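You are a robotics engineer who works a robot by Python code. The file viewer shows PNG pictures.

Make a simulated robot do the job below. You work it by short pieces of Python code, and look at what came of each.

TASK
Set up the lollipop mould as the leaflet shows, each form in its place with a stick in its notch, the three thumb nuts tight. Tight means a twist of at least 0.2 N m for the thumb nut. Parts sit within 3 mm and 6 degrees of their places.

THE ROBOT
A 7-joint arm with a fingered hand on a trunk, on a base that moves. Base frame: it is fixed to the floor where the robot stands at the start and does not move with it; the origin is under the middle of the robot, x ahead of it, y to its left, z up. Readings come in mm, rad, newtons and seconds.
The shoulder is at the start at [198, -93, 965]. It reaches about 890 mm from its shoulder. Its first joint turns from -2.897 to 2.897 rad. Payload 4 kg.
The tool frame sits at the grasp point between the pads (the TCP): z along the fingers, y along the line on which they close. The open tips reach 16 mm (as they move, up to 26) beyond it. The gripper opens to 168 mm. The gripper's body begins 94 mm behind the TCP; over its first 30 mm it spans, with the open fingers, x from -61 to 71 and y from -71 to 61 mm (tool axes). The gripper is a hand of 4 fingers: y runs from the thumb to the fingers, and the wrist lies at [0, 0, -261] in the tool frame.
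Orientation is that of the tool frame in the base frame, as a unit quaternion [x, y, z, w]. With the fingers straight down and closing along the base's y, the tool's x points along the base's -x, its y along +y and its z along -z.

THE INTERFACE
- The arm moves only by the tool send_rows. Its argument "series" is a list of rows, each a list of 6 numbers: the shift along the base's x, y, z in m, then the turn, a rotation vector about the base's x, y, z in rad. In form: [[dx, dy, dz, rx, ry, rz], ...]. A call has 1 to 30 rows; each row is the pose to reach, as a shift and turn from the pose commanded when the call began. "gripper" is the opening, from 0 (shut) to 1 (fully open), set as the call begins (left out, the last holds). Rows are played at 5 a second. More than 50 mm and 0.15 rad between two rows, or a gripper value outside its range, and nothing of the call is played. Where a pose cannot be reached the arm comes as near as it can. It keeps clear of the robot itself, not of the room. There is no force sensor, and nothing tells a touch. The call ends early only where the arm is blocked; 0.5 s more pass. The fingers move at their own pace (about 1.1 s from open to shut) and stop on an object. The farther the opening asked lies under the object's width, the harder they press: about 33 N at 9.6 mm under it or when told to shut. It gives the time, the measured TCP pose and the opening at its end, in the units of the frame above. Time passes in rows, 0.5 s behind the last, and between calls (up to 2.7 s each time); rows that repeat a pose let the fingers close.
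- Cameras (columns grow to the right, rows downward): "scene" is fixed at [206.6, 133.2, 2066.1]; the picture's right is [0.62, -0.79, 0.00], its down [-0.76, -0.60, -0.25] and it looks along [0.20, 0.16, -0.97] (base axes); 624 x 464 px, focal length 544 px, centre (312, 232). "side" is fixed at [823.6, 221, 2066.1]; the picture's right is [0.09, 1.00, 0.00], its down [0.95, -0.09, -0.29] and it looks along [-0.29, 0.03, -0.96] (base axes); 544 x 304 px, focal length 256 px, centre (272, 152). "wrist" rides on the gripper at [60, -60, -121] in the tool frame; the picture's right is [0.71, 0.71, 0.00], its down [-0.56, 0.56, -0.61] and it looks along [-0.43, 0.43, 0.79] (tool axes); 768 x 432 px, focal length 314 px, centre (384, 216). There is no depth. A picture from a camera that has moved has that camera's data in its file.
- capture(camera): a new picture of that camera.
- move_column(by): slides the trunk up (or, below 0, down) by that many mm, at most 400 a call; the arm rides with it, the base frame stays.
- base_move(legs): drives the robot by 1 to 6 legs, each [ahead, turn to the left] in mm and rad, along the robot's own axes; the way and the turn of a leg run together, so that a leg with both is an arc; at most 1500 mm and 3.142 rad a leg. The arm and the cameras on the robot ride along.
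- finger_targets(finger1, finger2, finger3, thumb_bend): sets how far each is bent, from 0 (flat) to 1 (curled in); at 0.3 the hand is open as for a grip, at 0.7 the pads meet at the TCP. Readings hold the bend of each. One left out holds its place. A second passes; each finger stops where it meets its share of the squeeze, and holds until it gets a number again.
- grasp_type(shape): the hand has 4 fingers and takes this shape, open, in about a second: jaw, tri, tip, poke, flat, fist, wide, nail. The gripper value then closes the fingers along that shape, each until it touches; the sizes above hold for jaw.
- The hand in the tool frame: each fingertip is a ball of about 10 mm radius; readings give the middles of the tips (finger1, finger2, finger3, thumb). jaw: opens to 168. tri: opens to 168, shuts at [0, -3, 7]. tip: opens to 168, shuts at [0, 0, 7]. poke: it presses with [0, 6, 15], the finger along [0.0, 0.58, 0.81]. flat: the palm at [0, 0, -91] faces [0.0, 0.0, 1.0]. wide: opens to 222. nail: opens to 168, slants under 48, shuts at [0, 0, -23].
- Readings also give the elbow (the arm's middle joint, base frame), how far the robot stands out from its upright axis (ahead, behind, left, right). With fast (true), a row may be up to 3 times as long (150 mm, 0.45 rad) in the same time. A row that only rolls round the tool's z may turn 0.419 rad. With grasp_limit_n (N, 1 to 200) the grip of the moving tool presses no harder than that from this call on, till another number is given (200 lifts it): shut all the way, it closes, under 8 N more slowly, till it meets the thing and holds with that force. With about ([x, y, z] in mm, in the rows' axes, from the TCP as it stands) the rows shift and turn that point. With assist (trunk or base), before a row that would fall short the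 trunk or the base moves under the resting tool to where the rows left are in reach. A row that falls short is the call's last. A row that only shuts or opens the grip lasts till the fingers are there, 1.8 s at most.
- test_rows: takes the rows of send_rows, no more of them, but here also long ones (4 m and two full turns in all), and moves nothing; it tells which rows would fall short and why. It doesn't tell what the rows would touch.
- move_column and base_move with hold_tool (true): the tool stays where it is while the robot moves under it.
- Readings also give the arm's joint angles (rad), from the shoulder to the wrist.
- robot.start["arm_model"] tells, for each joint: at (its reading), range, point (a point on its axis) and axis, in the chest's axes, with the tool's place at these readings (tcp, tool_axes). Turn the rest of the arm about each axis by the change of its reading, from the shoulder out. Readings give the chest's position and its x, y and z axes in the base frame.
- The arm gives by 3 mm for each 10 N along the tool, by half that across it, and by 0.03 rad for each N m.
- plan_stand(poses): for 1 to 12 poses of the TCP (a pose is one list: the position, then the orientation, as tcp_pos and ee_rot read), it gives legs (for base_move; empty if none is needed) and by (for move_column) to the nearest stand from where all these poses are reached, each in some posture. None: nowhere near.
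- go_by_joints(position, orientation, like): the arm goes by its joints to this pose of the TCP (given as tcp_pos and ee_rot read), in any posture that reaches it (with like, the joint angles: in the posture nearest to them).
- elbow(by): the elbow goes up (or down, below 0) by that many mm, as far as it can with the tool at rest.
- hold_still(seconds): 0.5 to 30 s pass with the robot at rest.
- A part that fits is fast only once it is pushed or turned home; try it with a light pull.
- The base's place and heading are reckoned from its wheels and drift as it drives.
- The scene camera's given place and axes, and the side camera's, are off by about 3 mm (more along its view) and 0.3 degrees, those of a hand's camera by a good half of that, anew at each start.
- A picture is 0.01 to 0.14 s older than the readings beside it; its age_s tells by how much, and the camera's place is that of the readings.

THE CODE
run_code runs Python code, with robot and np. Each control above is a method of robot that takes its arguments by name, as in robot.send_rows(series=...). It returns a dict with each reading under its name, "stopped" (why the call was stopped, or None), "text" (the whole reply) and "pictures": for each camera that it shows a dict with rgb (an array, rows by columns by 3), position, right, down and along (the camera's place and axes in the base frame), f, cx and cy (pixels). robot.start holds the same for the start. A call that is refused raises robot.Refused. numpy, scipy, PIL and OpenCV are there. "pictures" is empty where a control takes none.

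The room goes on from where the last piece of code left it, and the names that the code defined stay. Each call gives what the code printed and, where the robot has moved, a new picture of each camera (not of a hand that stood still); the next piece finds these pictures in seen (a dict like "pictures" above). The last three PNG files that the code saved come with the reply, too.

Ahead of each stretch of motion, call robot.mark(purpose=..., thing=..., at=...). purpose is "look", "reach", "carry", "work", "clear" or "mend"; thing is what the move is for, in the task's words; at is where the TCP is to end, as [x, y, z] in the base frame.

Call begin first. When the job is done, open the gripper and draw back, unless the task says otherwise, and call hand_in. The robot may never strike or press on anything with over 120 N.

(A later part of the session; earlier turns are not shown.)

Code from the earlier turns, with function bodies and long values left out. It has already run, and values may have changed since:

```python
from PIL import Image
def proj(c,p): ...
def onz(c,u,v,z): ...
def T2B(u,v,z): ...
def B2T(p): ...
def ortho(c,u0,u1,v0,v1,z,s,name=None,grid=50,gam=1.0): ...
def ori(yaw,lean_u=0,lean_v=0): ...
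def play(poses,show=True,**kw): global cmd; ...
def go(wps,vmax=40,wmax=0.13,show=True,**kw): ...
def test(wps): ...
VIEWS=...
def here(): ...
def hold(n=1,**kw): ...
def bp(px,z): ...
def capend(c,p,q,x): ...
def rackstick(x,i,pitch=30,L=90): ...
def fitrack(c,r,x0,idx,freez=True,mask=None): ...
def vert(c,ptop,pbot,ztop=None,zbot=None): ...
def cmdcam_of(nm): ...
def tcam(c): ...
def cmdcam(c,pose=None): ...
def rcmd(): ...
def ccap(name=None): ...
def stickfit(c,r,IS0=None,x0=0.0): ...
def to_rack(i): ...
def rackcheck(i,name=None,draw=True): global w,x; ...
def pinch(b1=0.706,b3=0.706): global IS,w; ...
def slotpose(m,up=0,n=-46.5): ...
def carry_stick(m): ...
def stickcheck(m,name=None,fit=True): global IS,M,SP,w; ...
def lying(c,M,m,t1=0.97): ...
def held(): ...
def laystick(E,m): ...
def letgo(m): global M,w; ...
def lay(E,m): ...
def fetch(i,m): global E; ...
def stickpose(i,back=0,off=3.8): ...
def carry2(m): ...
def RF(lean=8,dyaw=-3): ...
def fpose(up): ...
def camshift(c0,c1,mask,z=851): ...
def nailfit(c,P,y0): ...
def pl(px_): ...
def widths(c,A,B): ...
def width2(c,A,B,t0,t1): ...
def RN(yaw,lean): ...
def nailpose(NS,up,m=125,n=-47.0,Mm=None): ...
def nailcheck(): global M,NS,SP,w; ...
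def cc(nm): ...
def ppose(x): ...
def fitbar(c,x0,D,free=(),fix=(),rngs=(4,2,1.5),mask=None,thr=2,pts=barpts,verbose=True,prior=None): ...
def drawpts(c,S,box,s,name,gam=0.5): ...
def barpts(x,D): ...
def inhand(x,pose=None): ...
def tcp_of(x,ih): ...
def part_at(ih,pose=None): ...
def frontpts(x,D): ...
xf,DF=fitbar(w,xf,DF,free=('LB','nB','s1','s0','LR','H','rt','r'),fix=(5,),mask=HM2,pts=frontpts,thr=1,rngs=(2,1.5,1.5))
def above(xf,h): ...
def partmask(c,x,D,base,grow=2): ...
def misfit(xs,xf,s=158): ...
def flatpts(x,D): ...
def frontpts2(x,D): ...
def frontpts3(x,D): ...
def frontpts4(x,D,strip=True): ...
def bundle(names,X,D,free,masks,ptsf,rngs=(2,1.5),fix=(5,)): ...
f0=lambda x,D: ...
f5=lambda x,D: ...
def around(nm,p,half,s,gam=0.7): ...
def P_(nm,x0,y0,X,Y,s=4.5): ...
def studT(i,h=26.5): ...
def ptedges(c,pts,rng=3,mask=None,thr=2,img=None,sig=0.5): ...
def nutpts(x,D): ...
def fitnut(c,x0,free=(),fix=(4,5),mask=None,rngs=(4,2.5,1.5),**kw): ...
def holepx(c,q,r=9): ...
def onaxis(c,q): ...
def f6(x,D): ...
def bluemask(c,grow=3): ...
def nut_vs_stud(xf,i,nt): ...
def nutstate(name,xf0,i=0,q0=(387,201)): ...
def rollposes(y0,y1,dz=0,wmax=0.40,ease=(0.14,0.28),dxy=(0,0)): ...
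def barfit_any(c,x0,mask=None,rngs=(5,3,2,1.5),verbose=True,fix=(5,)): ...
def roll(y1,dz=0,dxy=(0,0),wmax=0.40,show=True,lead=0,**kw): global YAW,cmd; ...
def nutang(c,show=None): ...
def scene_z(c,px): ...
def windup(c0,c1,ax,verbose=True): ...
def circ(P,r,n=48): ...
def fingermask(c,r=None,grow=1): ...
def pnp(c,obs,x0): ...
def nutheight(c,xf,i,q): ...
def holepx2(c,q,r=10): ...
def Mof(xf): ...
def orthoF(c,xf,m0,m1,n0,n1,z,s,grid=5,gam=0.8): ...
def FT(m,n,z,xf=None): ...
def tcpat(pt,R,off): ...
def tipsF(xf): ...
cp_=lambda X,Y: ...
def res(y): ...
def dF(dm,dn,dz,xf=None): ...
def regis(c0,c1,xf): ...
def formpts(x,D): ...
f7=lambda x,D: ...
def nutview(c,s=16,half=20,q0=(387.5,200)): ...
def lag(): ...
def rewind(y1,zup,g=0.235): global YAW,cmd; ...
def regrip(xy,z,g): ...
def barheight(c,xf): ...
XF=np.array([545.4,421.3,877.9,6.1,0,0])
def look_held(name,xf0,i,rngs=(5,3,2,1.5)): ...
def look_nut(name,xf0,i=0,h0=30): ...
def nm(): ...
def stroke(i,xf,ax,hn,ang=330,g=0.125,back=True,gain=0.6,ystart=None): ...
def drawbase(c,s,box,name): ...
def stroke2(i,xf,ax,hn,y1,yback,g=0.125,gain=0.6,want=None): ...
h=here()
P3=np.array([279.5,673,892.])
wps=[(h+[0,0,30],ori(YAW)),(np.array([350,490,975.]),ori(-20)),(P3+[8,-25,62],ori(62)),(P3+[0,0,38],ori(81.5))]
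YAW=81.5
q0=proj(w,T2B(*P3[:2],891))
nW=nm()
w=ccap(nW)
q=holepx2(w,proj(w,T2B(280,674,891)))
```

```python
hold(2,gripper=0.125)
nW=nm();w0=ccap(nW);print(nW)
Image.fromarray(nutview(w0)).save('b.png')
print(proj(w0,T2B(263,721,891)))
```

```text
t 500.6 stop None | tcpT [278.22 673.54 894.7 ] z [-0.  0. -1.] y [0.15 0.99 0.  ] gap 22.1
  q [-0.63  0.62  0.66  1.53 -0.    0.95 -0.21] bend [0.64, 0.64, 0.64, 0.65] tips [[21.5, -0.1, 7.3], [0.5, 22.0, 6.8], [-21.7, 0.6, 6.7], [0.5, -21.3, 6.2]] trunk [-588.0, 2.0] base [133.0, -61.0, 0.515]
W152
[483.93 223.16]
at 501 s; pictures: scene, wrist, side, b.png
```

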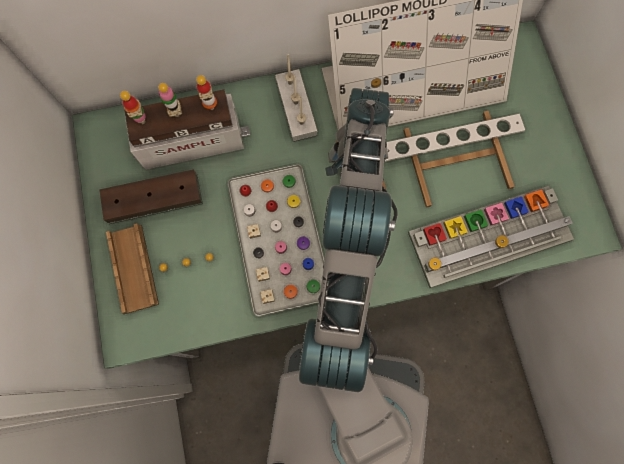

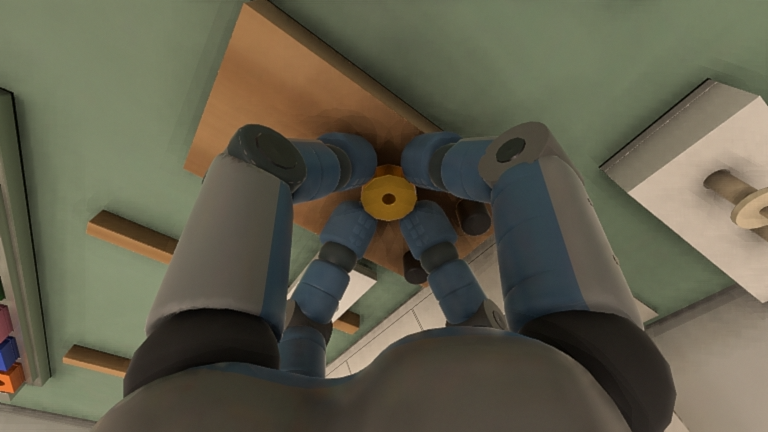

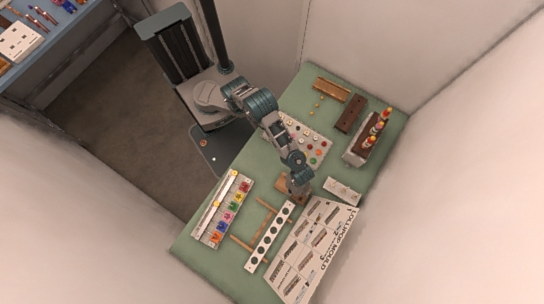

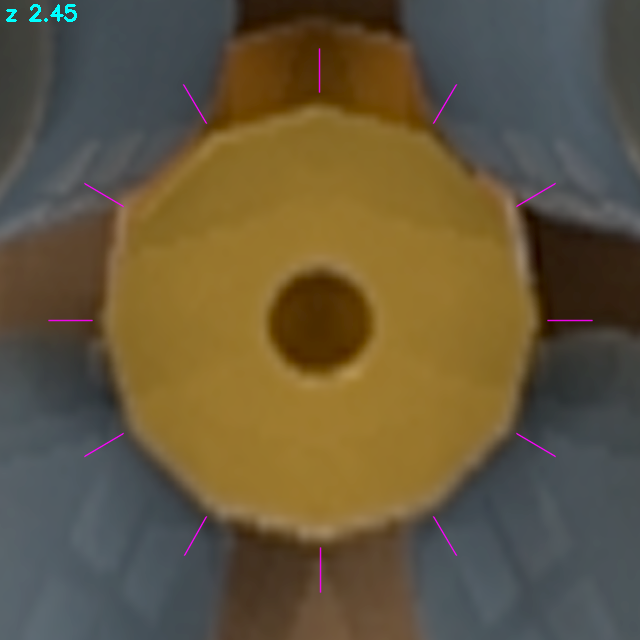

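```python
for k in range(84,153):
    n='W%d'%k
    if n in VIEWS:
        r=VIEWS[n]['r'];t=np.array(r['fingertips']);print(n,r['time'],B2T(r['tcp_pos']).round(0),'gap',r['finger_gap'],'r',np.hypot(t[:,0],t[:,1]).mean().round(1),'z',t[:,2].mean().round(1))
```

```text
W84 325.1 [541. 418. 908.] gap 25.1 r 20.0 z 5.9
W85 329.7 [541. 418. 908.] gap 39.8 r 29.1 z 6.4
W86 334.4 [541. 421. 906.] gap 26.8 r 19.5 z 5.0
W87 339.1 [543. 419. 908.] gap 40.1 r 32.5 z 7.4
W88 342.2 [544. 422. 899.] gap 63.7 r 40.8 z 7.0
W89 345.5 [543. 421. 905.] gap 64.5 r 42.1 z 6.8
W90 347.9 [542. 421. 915.] gap 64.1 r 40.7 z 6.4
W91 350.2 [638. 489. 904.] gap 50.8 r 35.1 z 6.7
W92 351.8 [636. 483. 898.] gap 50.8 r 35.1 z 6.7
W93 354.7 [638. 480. 898.] gap 50.4 r 34.8 z 7.0
W94 359.9 [665. 466. 899.] gap 114.5 r 73.2 z -4.6
W95 362.5 [664. 465. 883.] gap 113.3 r 67.3 z -4.6
W96 363.8 [665. 462. 882.] gap 113.3 r 67.2 z -4.7
W97 365.9 [661. 461. 933.] gap 114.9 r 73.1 z -4.4
W98 368.8 [543. 423. 915.] gap 39.3 r 29.5 z 6.8
W99 371.8 [544. 422. 908.] gap 25.5 r 20.1 z 5.4
W100 374.6 [544. 422. 908.] gap 25.4 r 19.1 z 5.5
W101 376.6 [544. 422. 908.] gap 25.2 r 19.1 z 5.5
W102 380.8 [543. 423. 915.] gap 38.9 r 29.6 z 6.6
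W103 383.5 [545. 423. 910.] gap 24.3 r 19.7 z 6.0
W104 386.3 [544. 422. 908.] gap 24.1 r 19.6 z 6.1
W105 388.4 [544. 422. 909.] gap 24.1 r 19.6 z 6.1
W106 392.8 [544. 423. 915.] gap 41.2 r 29.0 z 6.0
W107 395.6 [544. 421. 909.] gap 28.6 r 20.1 z 5.5
W108 398.8 [545. 422. 909.] gap 28.1 r 19.4 z 4.9
W109 399.9 [545. 422. 909.] gap 28.0 r 19.0 z 4.6
W110 401.4 [545. 422. 909.] gap 28.1 r 19.0 z 4.6
W111 402.9 [545. 422. 909.] gap 27.7 r 18.9 z 4.9
W112 404.8 [544. 422. 908.] gap 27.5 r 18.9 z 4.9
W113 409.5 [545. 423. 913.] gap 39.3 r 28.8 z 6.7
W114 412.0 [545. 423. 909.] gap 24.5 r 20.4 z 5.8
W115 414.1 [544. 421. 910.] gap 24.0 r 19.7 z 5.6
W116 415.1 [544. 421. 910.] gap 24.3 r 19.7 z 5.6
W117 415.9 [544. 422. 911.] gap 37.3 r 26.8 z 6.4
W118 419.6 [277. 627. 914.] gap 41.5 r 29.2 z 5.9
W119 421.1 [276. 626. 893.] gap 41.5 r 29.2 z 5.9
W120 422.0 [276. 626. 893.] gap 24.4 r 19.7 z 5.4
W121 425.0 [388. 404. 924.] gap 24.1 r 19.3 z 5.5
W122 426.7 [388. 404. 912.] gap 24.0 r 19.1 z 6.0
W123 427.8 [388. 404. 911.] gap 23.9 r 19.2 z 5.8
W124 431.7 [387. 405. 911.] gap 23.8 r 19.4 z 5.6
W125 436.0 [387. 404. 913.] gap 38.2 r 29.3 z 6.6
W126 438.8 [386. 406. 911.] gap 24.4 r 20.6 z 6.0
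W127 442.6 [387. 406. 909.] gap 24.8 r 19.5 z 5.5
W128 446.8 [387. 406. 917.] gap 41.7 r 29.1 z 6.2
W129 450.1 [386. 404. 908.] gap 27.2 r 20.1 z 5.5
W130 452.0 [387. 405. 907.] gap 27.2 r 19.5 z 5.2
W131 452.0 [387. 405. 907.] gap 27.2 r 19.5 z 5.2
W132 459.6 [389. 405. 947.] gap 38.5 r 28.8 z 6.6
W133 459.6 [389. 405. 947.] gap 38.5 r 28.8 z 6.6
W134 461.0 [388. 405. 915.] gap 38.5 r 28.8 z 6.6
W135 463.6 [388. 404. 909.] gap 24.8 r 19.0 z 5.4
W136 467.4 [387. 404. 910.] gap 24.5 r 18.9 z 5.5
W137 471.5 [388. 404. 914.] gap 39.1 r 29.6 z 6.7
W138 474.2 [387. 404. 910.] gap 24.9 r 20.0 z 5.4
W139 478.1 [387. 404. 910.] gap 25.0 r 20.0 z 5.6
W140 482.5 [387. 404. 916.] gap 38.7 r 29.1 z 6.7
W141 485.4 [387. 403. 909.] gap 24.3 r 20.7 z 5.7
W142 488.6 [387. 405. 908.] gap 24.3 r 19.1 z 5.3
W143 488.6 [387. 405. 908.] gap 24.3 r 19.1 z 5.3
W144 488.6 [387. 405. 908.] gap 24.3 r 19.1 z 5.3
W145 489.6 [387. 405. 909.] gap 24.2 r 19.1 z 5.3
W146 491.1 [387. 405. 908.] gap 24.3 r 18.4 z 5.1
W147 492.2 [387. 405. 908.] gap 24.8 r 19.5 z 5.2
W148 494.2 [388. 404. 908.] gap 39.0 r 29.6 z 6.6
W149 494.2 [388. 404. 908.] gap 39.0 r 29.6 z 6.6
W150 498.6 [279. 671. 931.] gap 39.0 r 29.6 z 6.6
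W151 499.7 [278. 674. 894.] gap 39.2 r 29.4 z 6.4
W152 500.6 [278. 674. 895.] gap 22.1 r 21.6 z 6.8
at 501 s; pictures: none, as the robot has not moved
```

```python
p=(cmd[0]+[0,0,1.0],cmd[1]);play([p,p],gripper=0.105)
nW=nm();w0=ccap(nW);print(nW)
Image.fromarray(nutview(w0)).save('b.png')
```

```text
t 501.5 stop None | tcpT [277.16 673.57 892.1 ] z [-0.  0. -1.] y [0.15 0.99 0.  ] gap 25.6
  q [-0.63  0.62  0.66  1.53 -0.01  0.95 -0.21] bend [0.68, 0.67, 0.68, 0.65] tips [[16.9, 0.2, 2.4], [-0.5, 18.0, 5.2], [-14.6, -0.5, 4.2], [0.3, -14.4, 3.0]] trunk [-588.0, 2.0] base [133.1, -61.0, 0.515]
W153
at 502 s; pictures: scene, wrist, side, b.png
```

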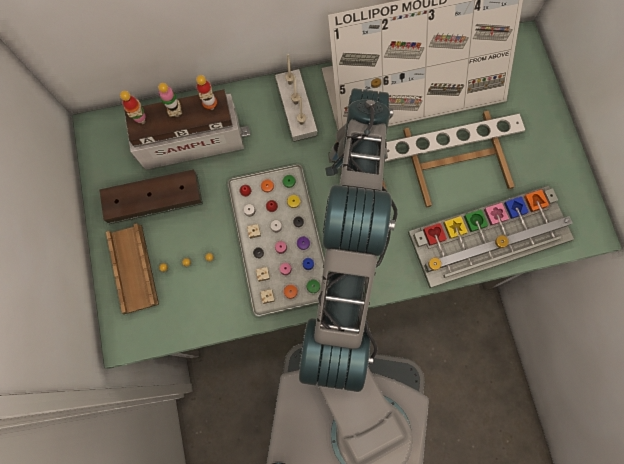

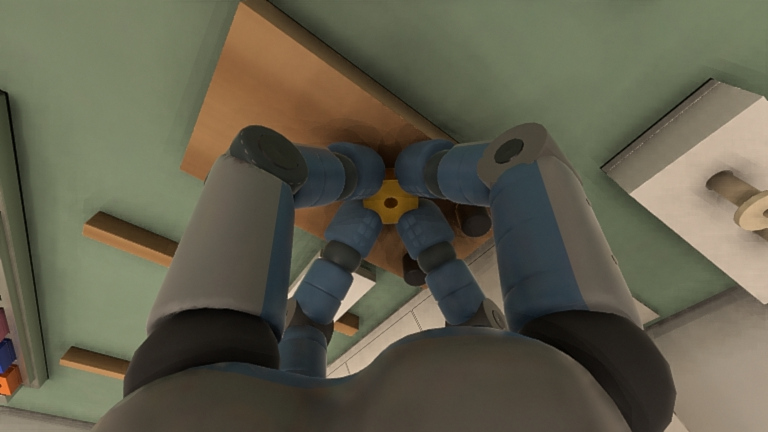

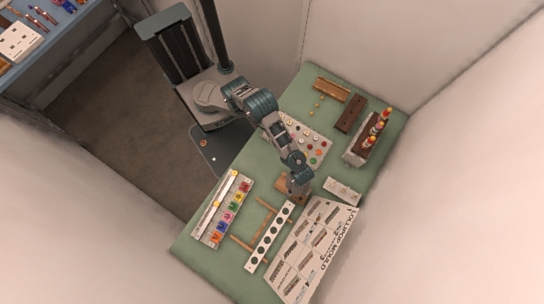

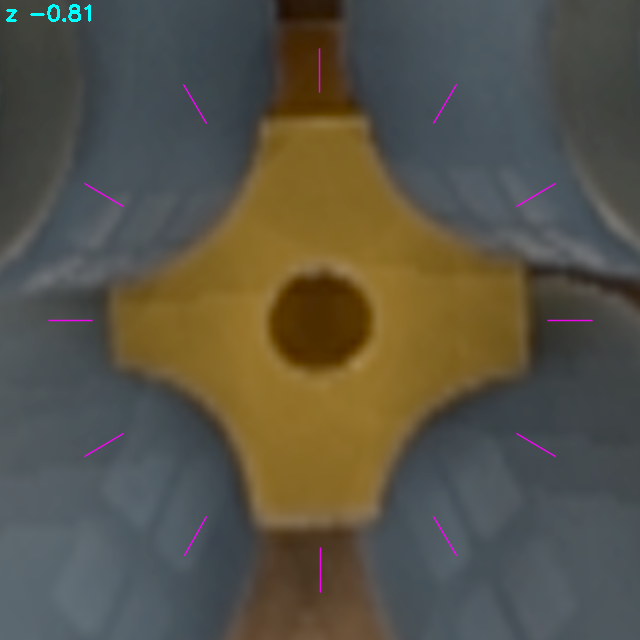

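```python
o,R=ppose(XF);S3=studT(1,13.5);print(S3)
robot.mark(purpose='carry',thing='third thumb nut',at=[float(x) for x in T2B(*(S3+[0,0,21]))])
go([(here()+[0,-2,32],ori(81.5))],vmax=25,gripper=0.125)
nW=nm();w0=ccap(nW);print(nW)
Image.fromarray(nutview(w0)).save('b.png')
```

```text
[702.51 438.09 891.4 ]
t 502.6 stop None | tcpT [279.08 672.04 923.4 ] z [-0.  0. -1.] y [0.15 0.99 0.  ] gap 24.5
  q [-0.62  0.61  0.6   1.51 -0.01  1.03 -0.21] bend [0.67, 0.67, 0.68, 0.65] tips [[17.3, 0.6, 4.3], [-0.4, 16.9, 4.0], [-15.7, 0.2, 3.6], [0.4, -16.0, 4.1]] trunk [-588.0, 2.0] base [133.1, -61.0, 0.515]
W154
at 503 s; pictures: scene, wrist, side, b.png
```

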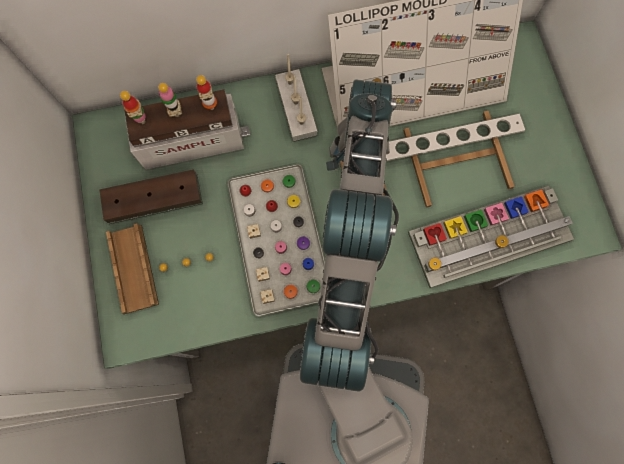

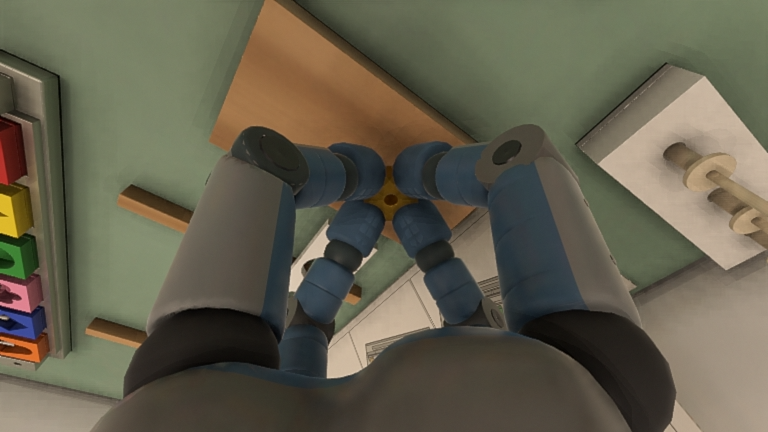

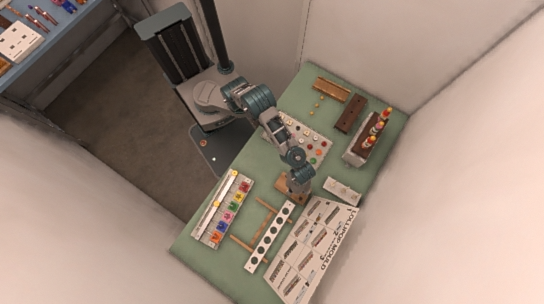

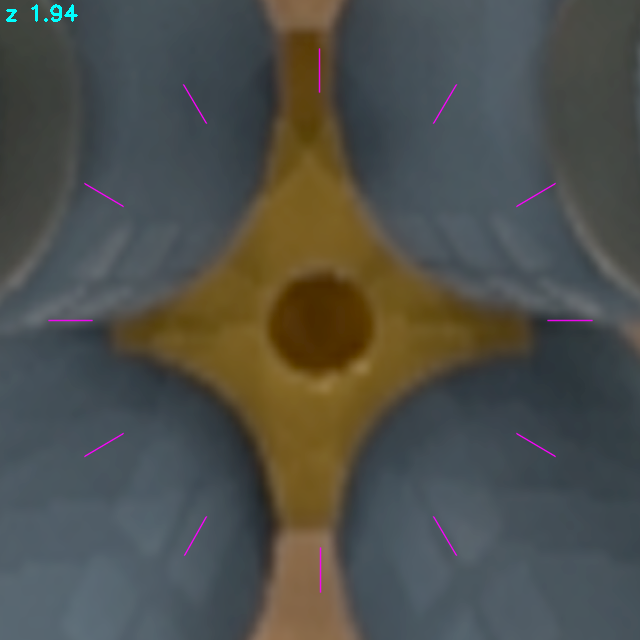

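```python
go([(here()+[16,-30,14],ori(90))],vmax=25);YAW=90
nW=nm();w1=ccap(nW);print(nW)
Image.fromarray(np.hstack([nutview(w0),nutview(w1)])).save('b.png')
```

```text
t 503.9 stop None | tcpT [294.84 639.9  938.5 ] z [-0.01  0.   -1.  ] y [0. 1. 0.] gap 24.6
  q [-0.6   0.65  0.48  1.64 -0.01  1.02 -0.41] bend [0.67, 0.67, 0.68, 0.65] tips [[17.3, 0.6, 4.3], [-0.4, 16.9, 4.0], [-15.7, 0.2, 3.6], [0.4, -17.4, 4.2]] trunk [-588.0, 2.0] base [133.1, -61.0, 0.515]
W155
at 504 s; pictures: scene, wrist, side, b.png
```

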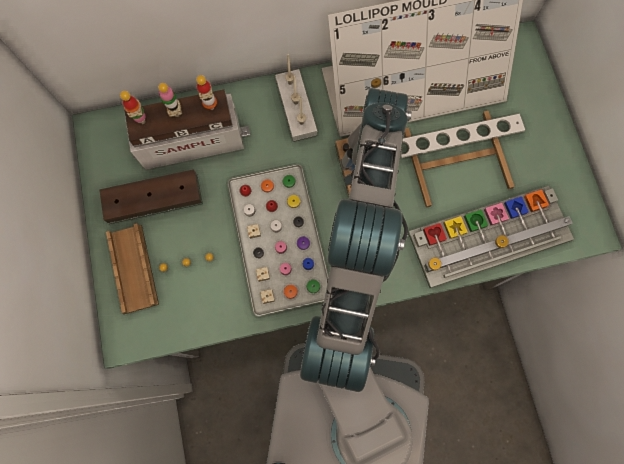

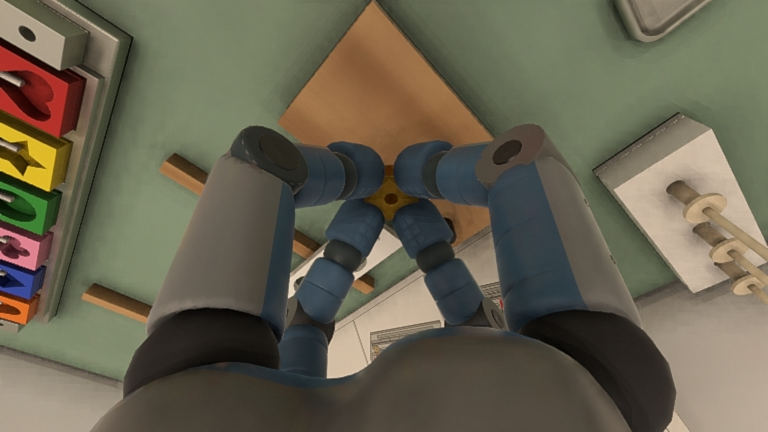

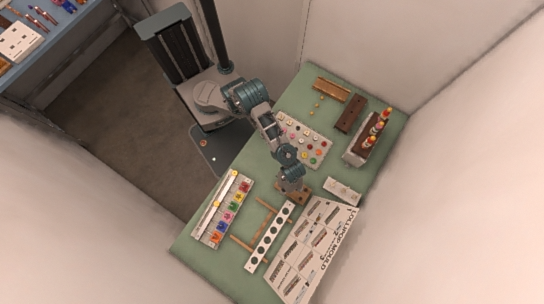

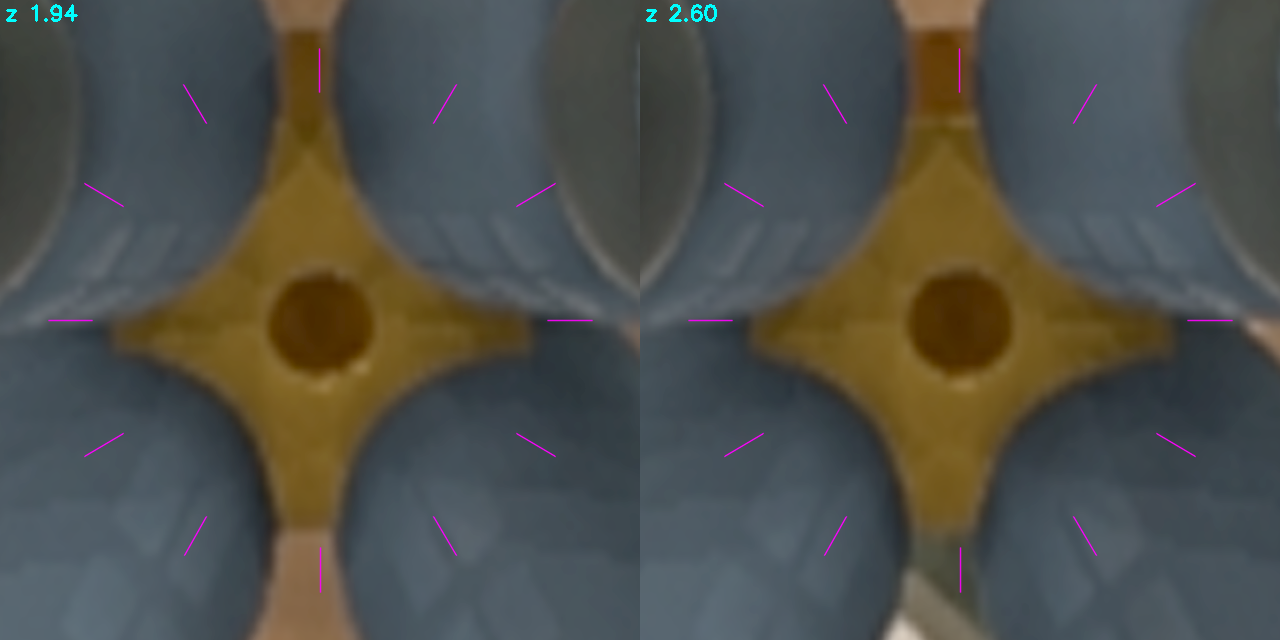

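```python
h=here();tg=np.array([h[0]-6,h[1],895.2])
robot.mark(purpose='mend',thing='third thumb nut',at=[float(x) for x in T2B(*tg)])
go([(tg,ori(90))],vmax=25)
nW=nm();w1=ccap(nW);print(nW)
Image.fromarray(np.hstack([nutview(w0),nutview(w1)])).save('b.png')
```

```text
t 505.2 stop None | tcpT [288.73 641.32 895.1 ] z [-0.01  0.   -1.  ] y [0. 1. 0.] gap 24.6
  q [-0.61  0.65  0.56  1.69 -0.01  0.89 -0.4 ] bend [0.67, 0.67, 0.68, 0.65] tips [[17.3, 0.6, 4.3], [-0.4, 16.9, 4.0], [-15.7, 0.2, 3.6], [0.4, -17.4, 4.2]] trunk [-588.0, 2.0] base [133.1, -61.0, 0.515]
W156
at 505 s; pictures: scene, wrist, side, b.png
```

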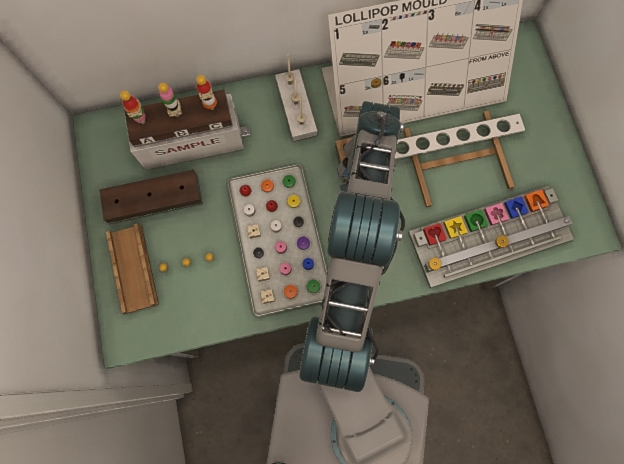

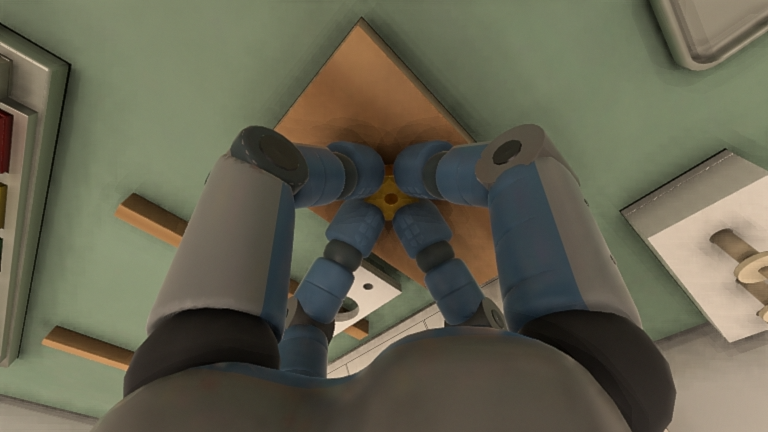

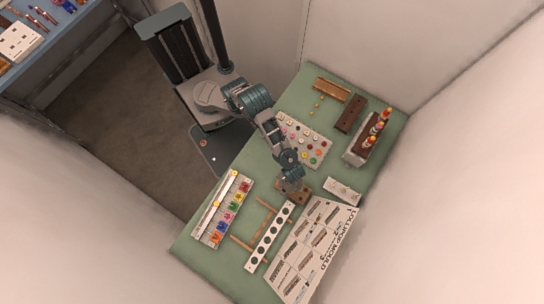

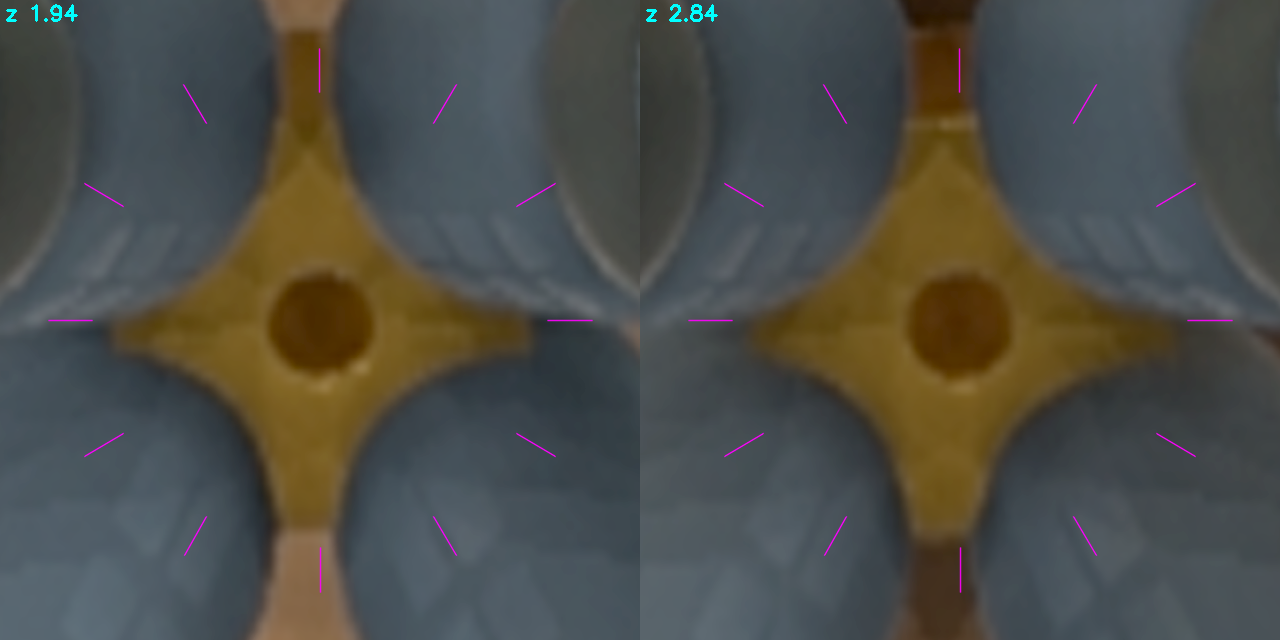

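```python
p=(cmd[0]+[0,0,-0.5],cmd[1]);play([p],gripper=0.235)
nW=nm();w1=ccap(nW);print(nW)
q=holepx2(w1,(389,199));print(q,B2T(onz(w1,*q,891)),onaxis(w1,q),here())
Image.fromarray(np.hstack([nutview(w1,q0=q)])).save('b.png')
```

```text
t 506.3 stop None | tcpT [288.6  641.47 895.1 ] z [-0.01  0.   -1.  ] y [0. 1. 0.] gap 39.3
  q [-0.61  0.65  0.56  1.69 -0.01  0.89 -0.4 ] bend [0.61, 0.61, 0.61, 0.61] tips [[27.5, -0.2, 5.8], [1.1, 27.4, 5.8], [-29.3, -0.3, 5.7], [0.0, -29.3, 7.4]] trunk [-588.0, 2.0] base [133.1, -61.0, 0.515]
W157
[391.87 197.97] [289.42 643.   891.  ] [0.81 0.74 3.2 ] [290.  642.  894.7]
at 506 s; pictures: scene, wrist, side, b.png
```

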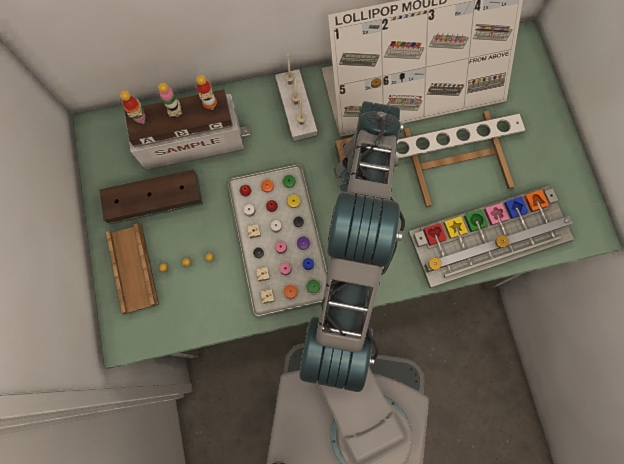

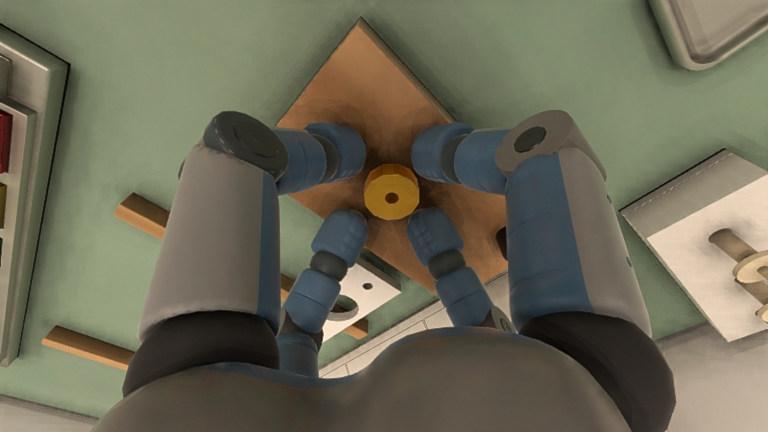

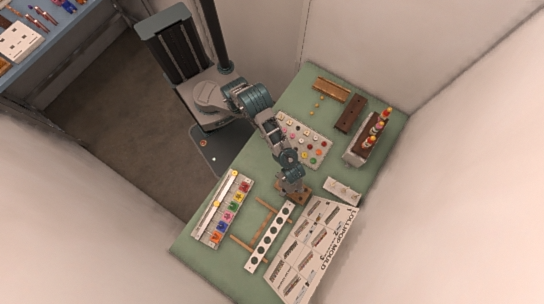

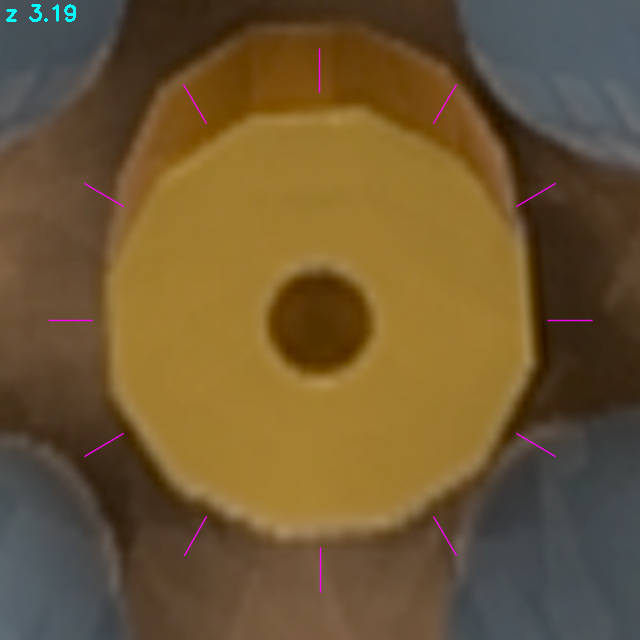

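```python
roll(108,dxy=(-1.0,1.1),dz=-0.4,wmax=0.2,show=False)
print(here())
hold(2,gripper=0.125)
nW=nm();w0=ccap(nW);print(nW)
Image.fromarray(np.hstack([nutview(w0)])).save('b.png')
```

```text
[289.  643.1 894.3]
t 508.8 stop None | tcpT [287.68 642.27 894.7 ] z [-0. -0. -1.] y [-0.31  0.95  0.  ] gap 25.1
  q [-0.57  0.6   0.56  1.7  -0.01  0.89 -0.7 ] bend [0.65, 0.64, 0.65, 0.65] tips [[20.7, 0.4, 4.6], [0.4, 21.6, 6.2], [-19.8, 0.4, 5.9], [0.2, -19.3, 6.5]] trunk [-588.0, 2.0] base [133.1, -61.0, 0.515]
W158
at 509 s; pictures: scene, wrist, side, b.png
```

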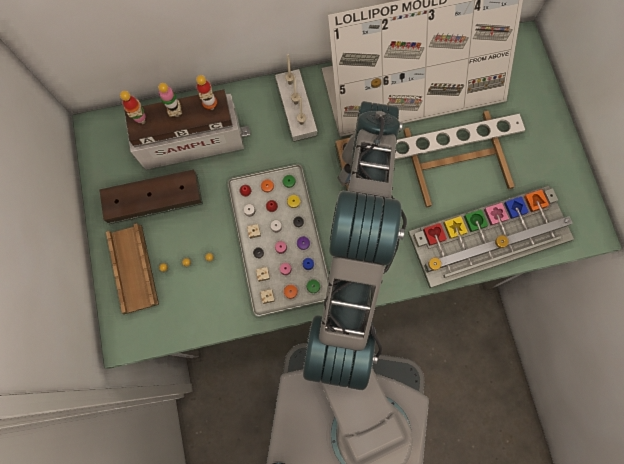

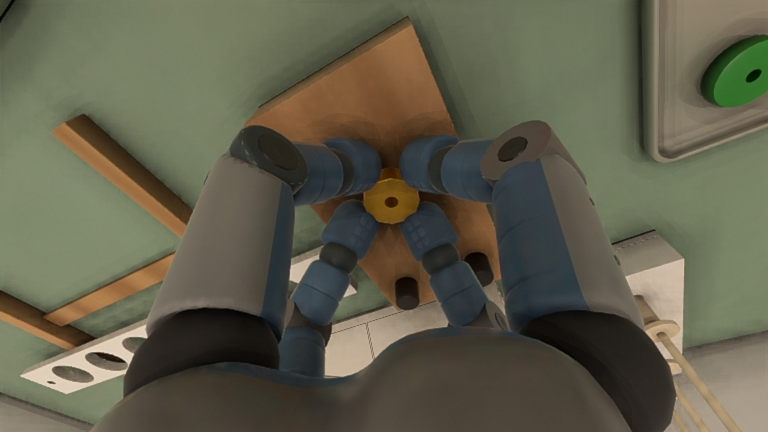

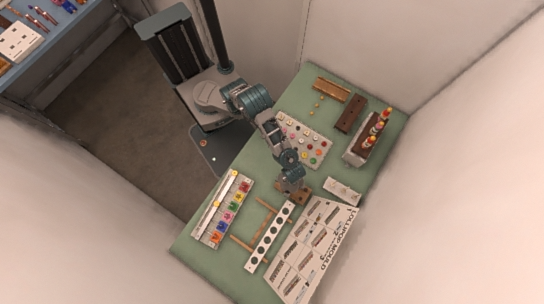

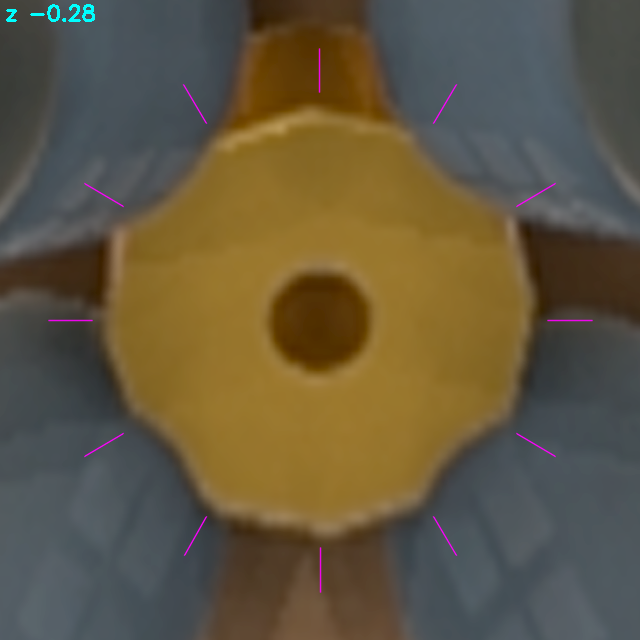

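```python
S3=studT(1,13.5);h=here()
robot.mark(purpose='carry',thing='third thumb nut',at=[float(x) for x in T2B(*(S3+[0,0,21]))])
wps=[(h+[2,-3,30],ori(108)),(np.array([400,590,960.]),ori(125)),(np.array([660,462,962.]),ori(162)),(S3+[0,0,44],ori(168))]
r=test(wps)
if 'every row' in r['text']:
    go(wps,vmax=42,wmax=0.14);YAW=168
    w,xf,d=look_held(nm(),XF,1)
    drawpts(w,f7(xf,DF),(200,0,768,400),2.2,'a.png',0.7)
    Image.fromarray(nutview(w)).save('b.png')
```

```text
every row is in reach
fingertips at the last pose, as now bent (base frame): [[802.0, -125.0, 929.0], [805.0, -94.0, 928.0], [834.0, -99.0, 928.0], [830.0, -127.0, 928.0]]
t 512.3 stop None | tcpT [701.21 437.24 932.5 ] z [-0. -0. -1.] y [-0.98  0.21  0.  ] gap 24.9
  q [ 0.26  0.5   0.76  1.21  0.    1.18 -2.49] bend [0.65, 0.64, 0.65, 0.65] tips [[20.4, 0.0, 5.0], [0.4, 21.6, 6.2], [-19.8, 0.4, 5.9], [0.2, -19.3, 6.5]] trunk [-588.0, 2.0] base [133.1, -61.0, 0.515]
mould [548.46 421.96 879.51   6.11   0.33   0.34] in hand [ 0.46  0.43 -0.53] nut top off stud, over bar [-3.34 -0.34 42.03]
at 512 s; pictures: scene, wrist, side, a.png, b.png
```

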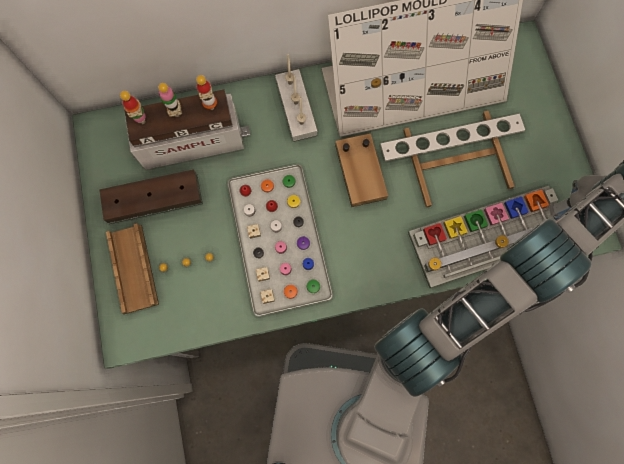

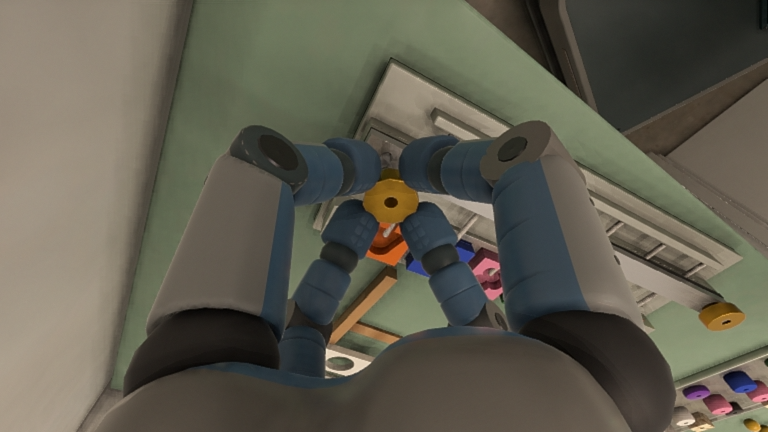

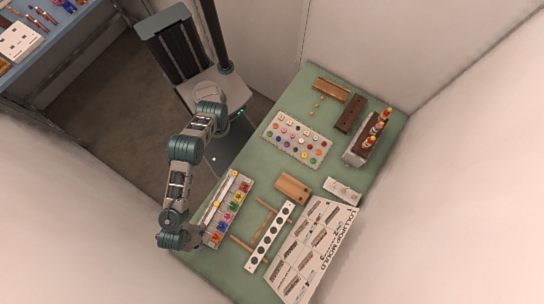

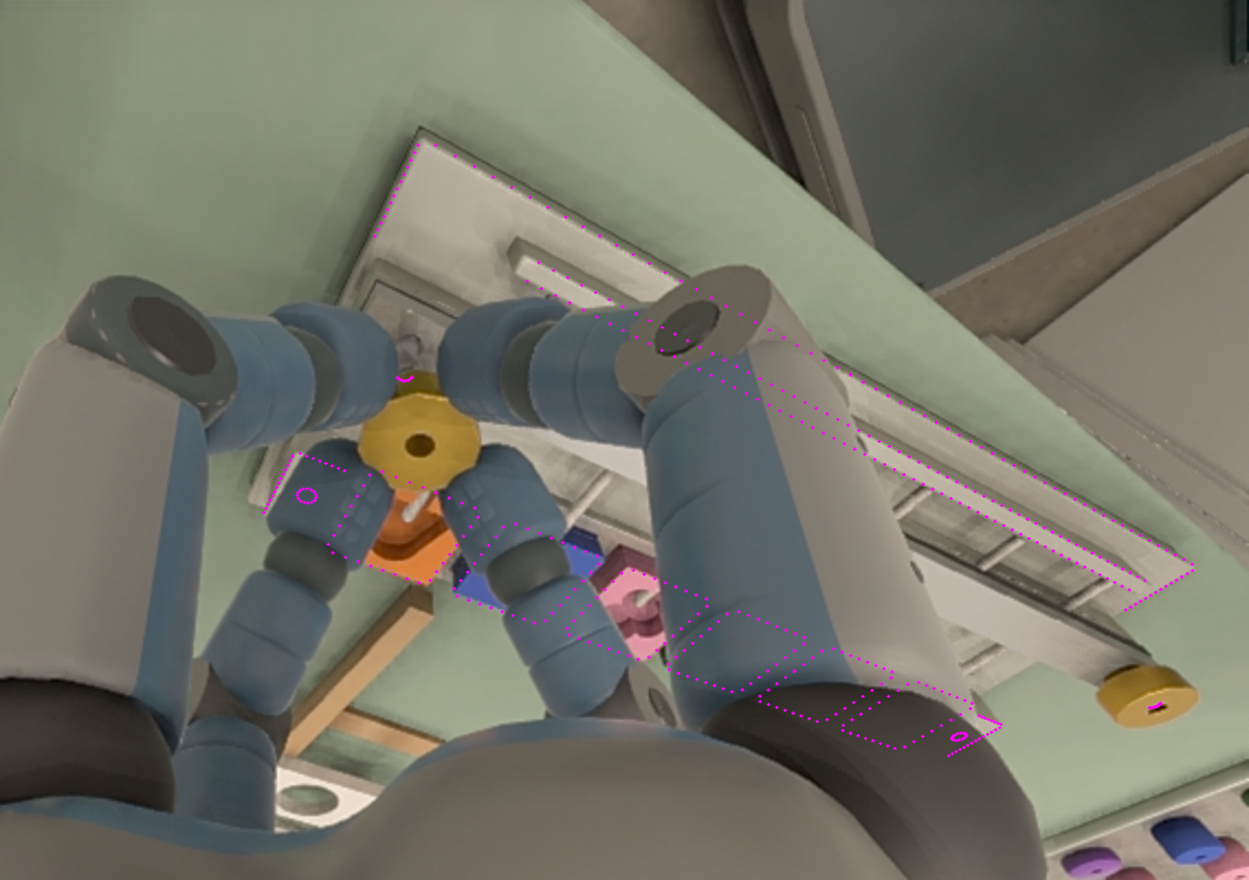

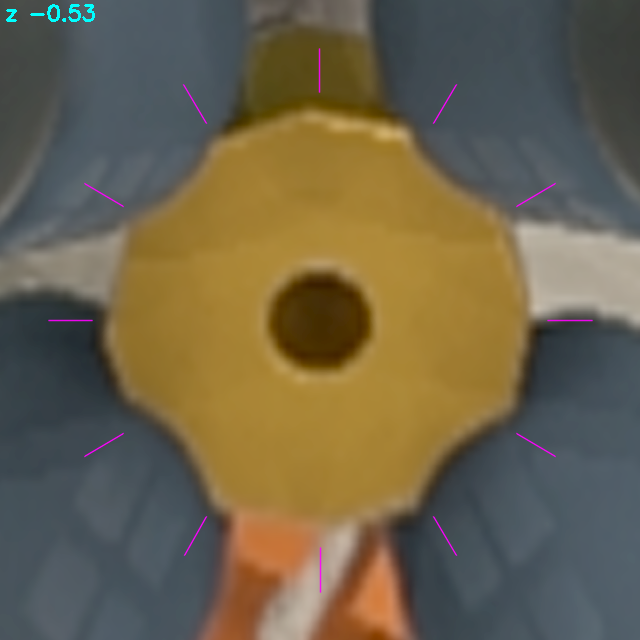

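```python
go([(here()+dF(3.5,-0.1,-10.5),ori(168))],vmax=15)
w,xf,d=look_held(nm(),xf,1)
drawpts(w,f7(xf,DF),(300,60,520,260),5,'a.png',0.7);
```

```text
t 513.2 stop None | tcpT [703.82 438.63 923.6 ] z [-0. -0. -1.] y [-0.98  0.21  0.  ] gap 24.9
  q [ 0.27  0.49  0.78  1.2   0.    1.16 -2.49] bend [0.65, 0.64, 0.65, 0.65] tips [[20.4, 0.0, 5.0], [0.4, 21.8, 4.9], [-19.8, 0.4, 5.9], [0.2, -19.3, 6.5]] trunk [-588.0, 2.0] base [133.1, -61.0, 0.515]
mould [547.87 421.03 879.6    6.18   0.28   0.4 ] in hand [ 0.46  0.43 -0.52] nut top off stud, over bar [ 0.75  0.2  31.54]
at 513 s; pictures: scene, wrist, side, a.png
```

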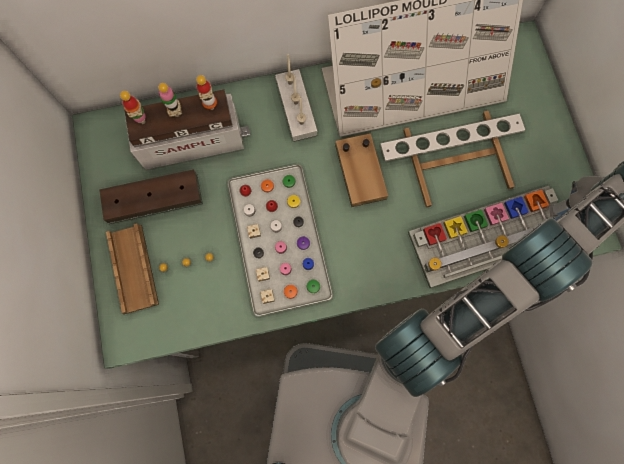

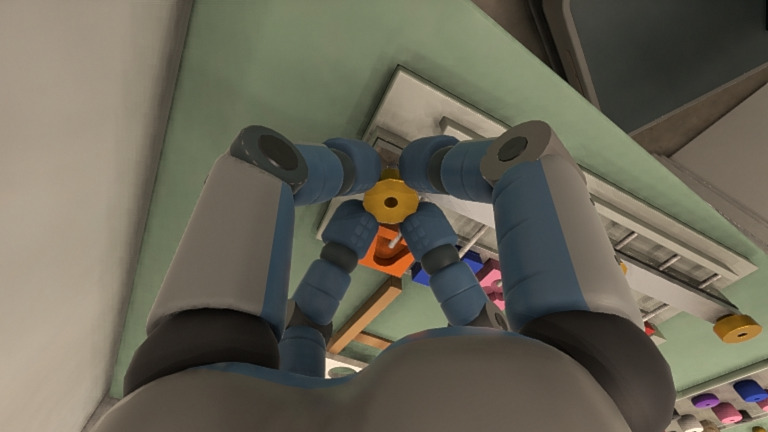

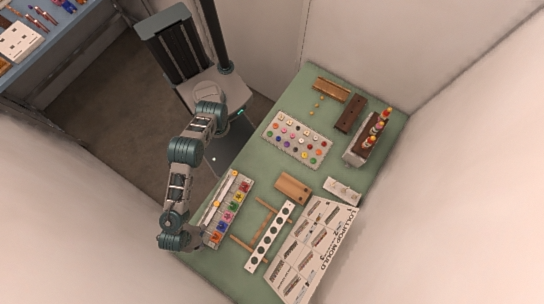

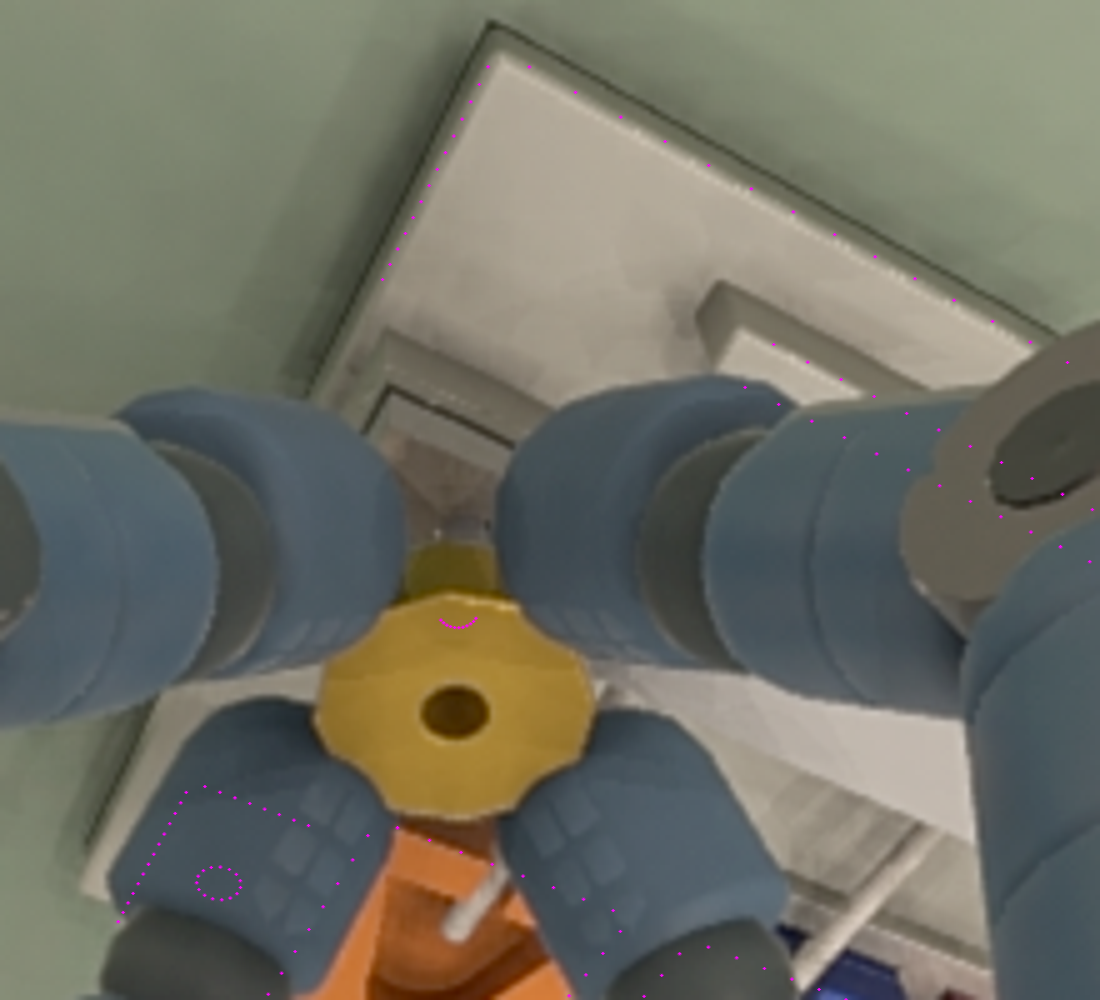

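```python
go([(here()+dF(-0.6,-0.55,-2.5),ori(168)),(here()+dF(-0.6,-0.55,-10.5),ori(168))],vmax=6)
w,xf,d=look_held(nm(),xf,1);print(here())
Image.fromarray(nutview(w)).save('b.png')
```

```text
t 514.5 stop None | tcpT [703.85 438.13 913.2 ] z [-0. -0. -1.] y [-0.98  0.21  0.  ] gap 24.9
  q [ 0.27  0.5   0.79  1.22  0.    1.14 -2.49] bend [0.65, 0.64, 0.65, 0.65] tips [[20.4, 0.0, 5.0], [0.9, 22.6, 6.1], [-19.8, 0.4, 5.9], [0.2, -19.3, 6.5]] trunk [-588.0, 2.0] base [133.1, -61.0, 0.515]
mould [547.65 421.63 878.74   6.17   0.23   0.49] in hand [ 0.42  0.39 -0.23] nut top off stud, over bar [ 0.27 -0.91 21.76]
[705.46 437.75 914.4 ]
at 515 s; pictures: scene, wrist, side, b.png
```

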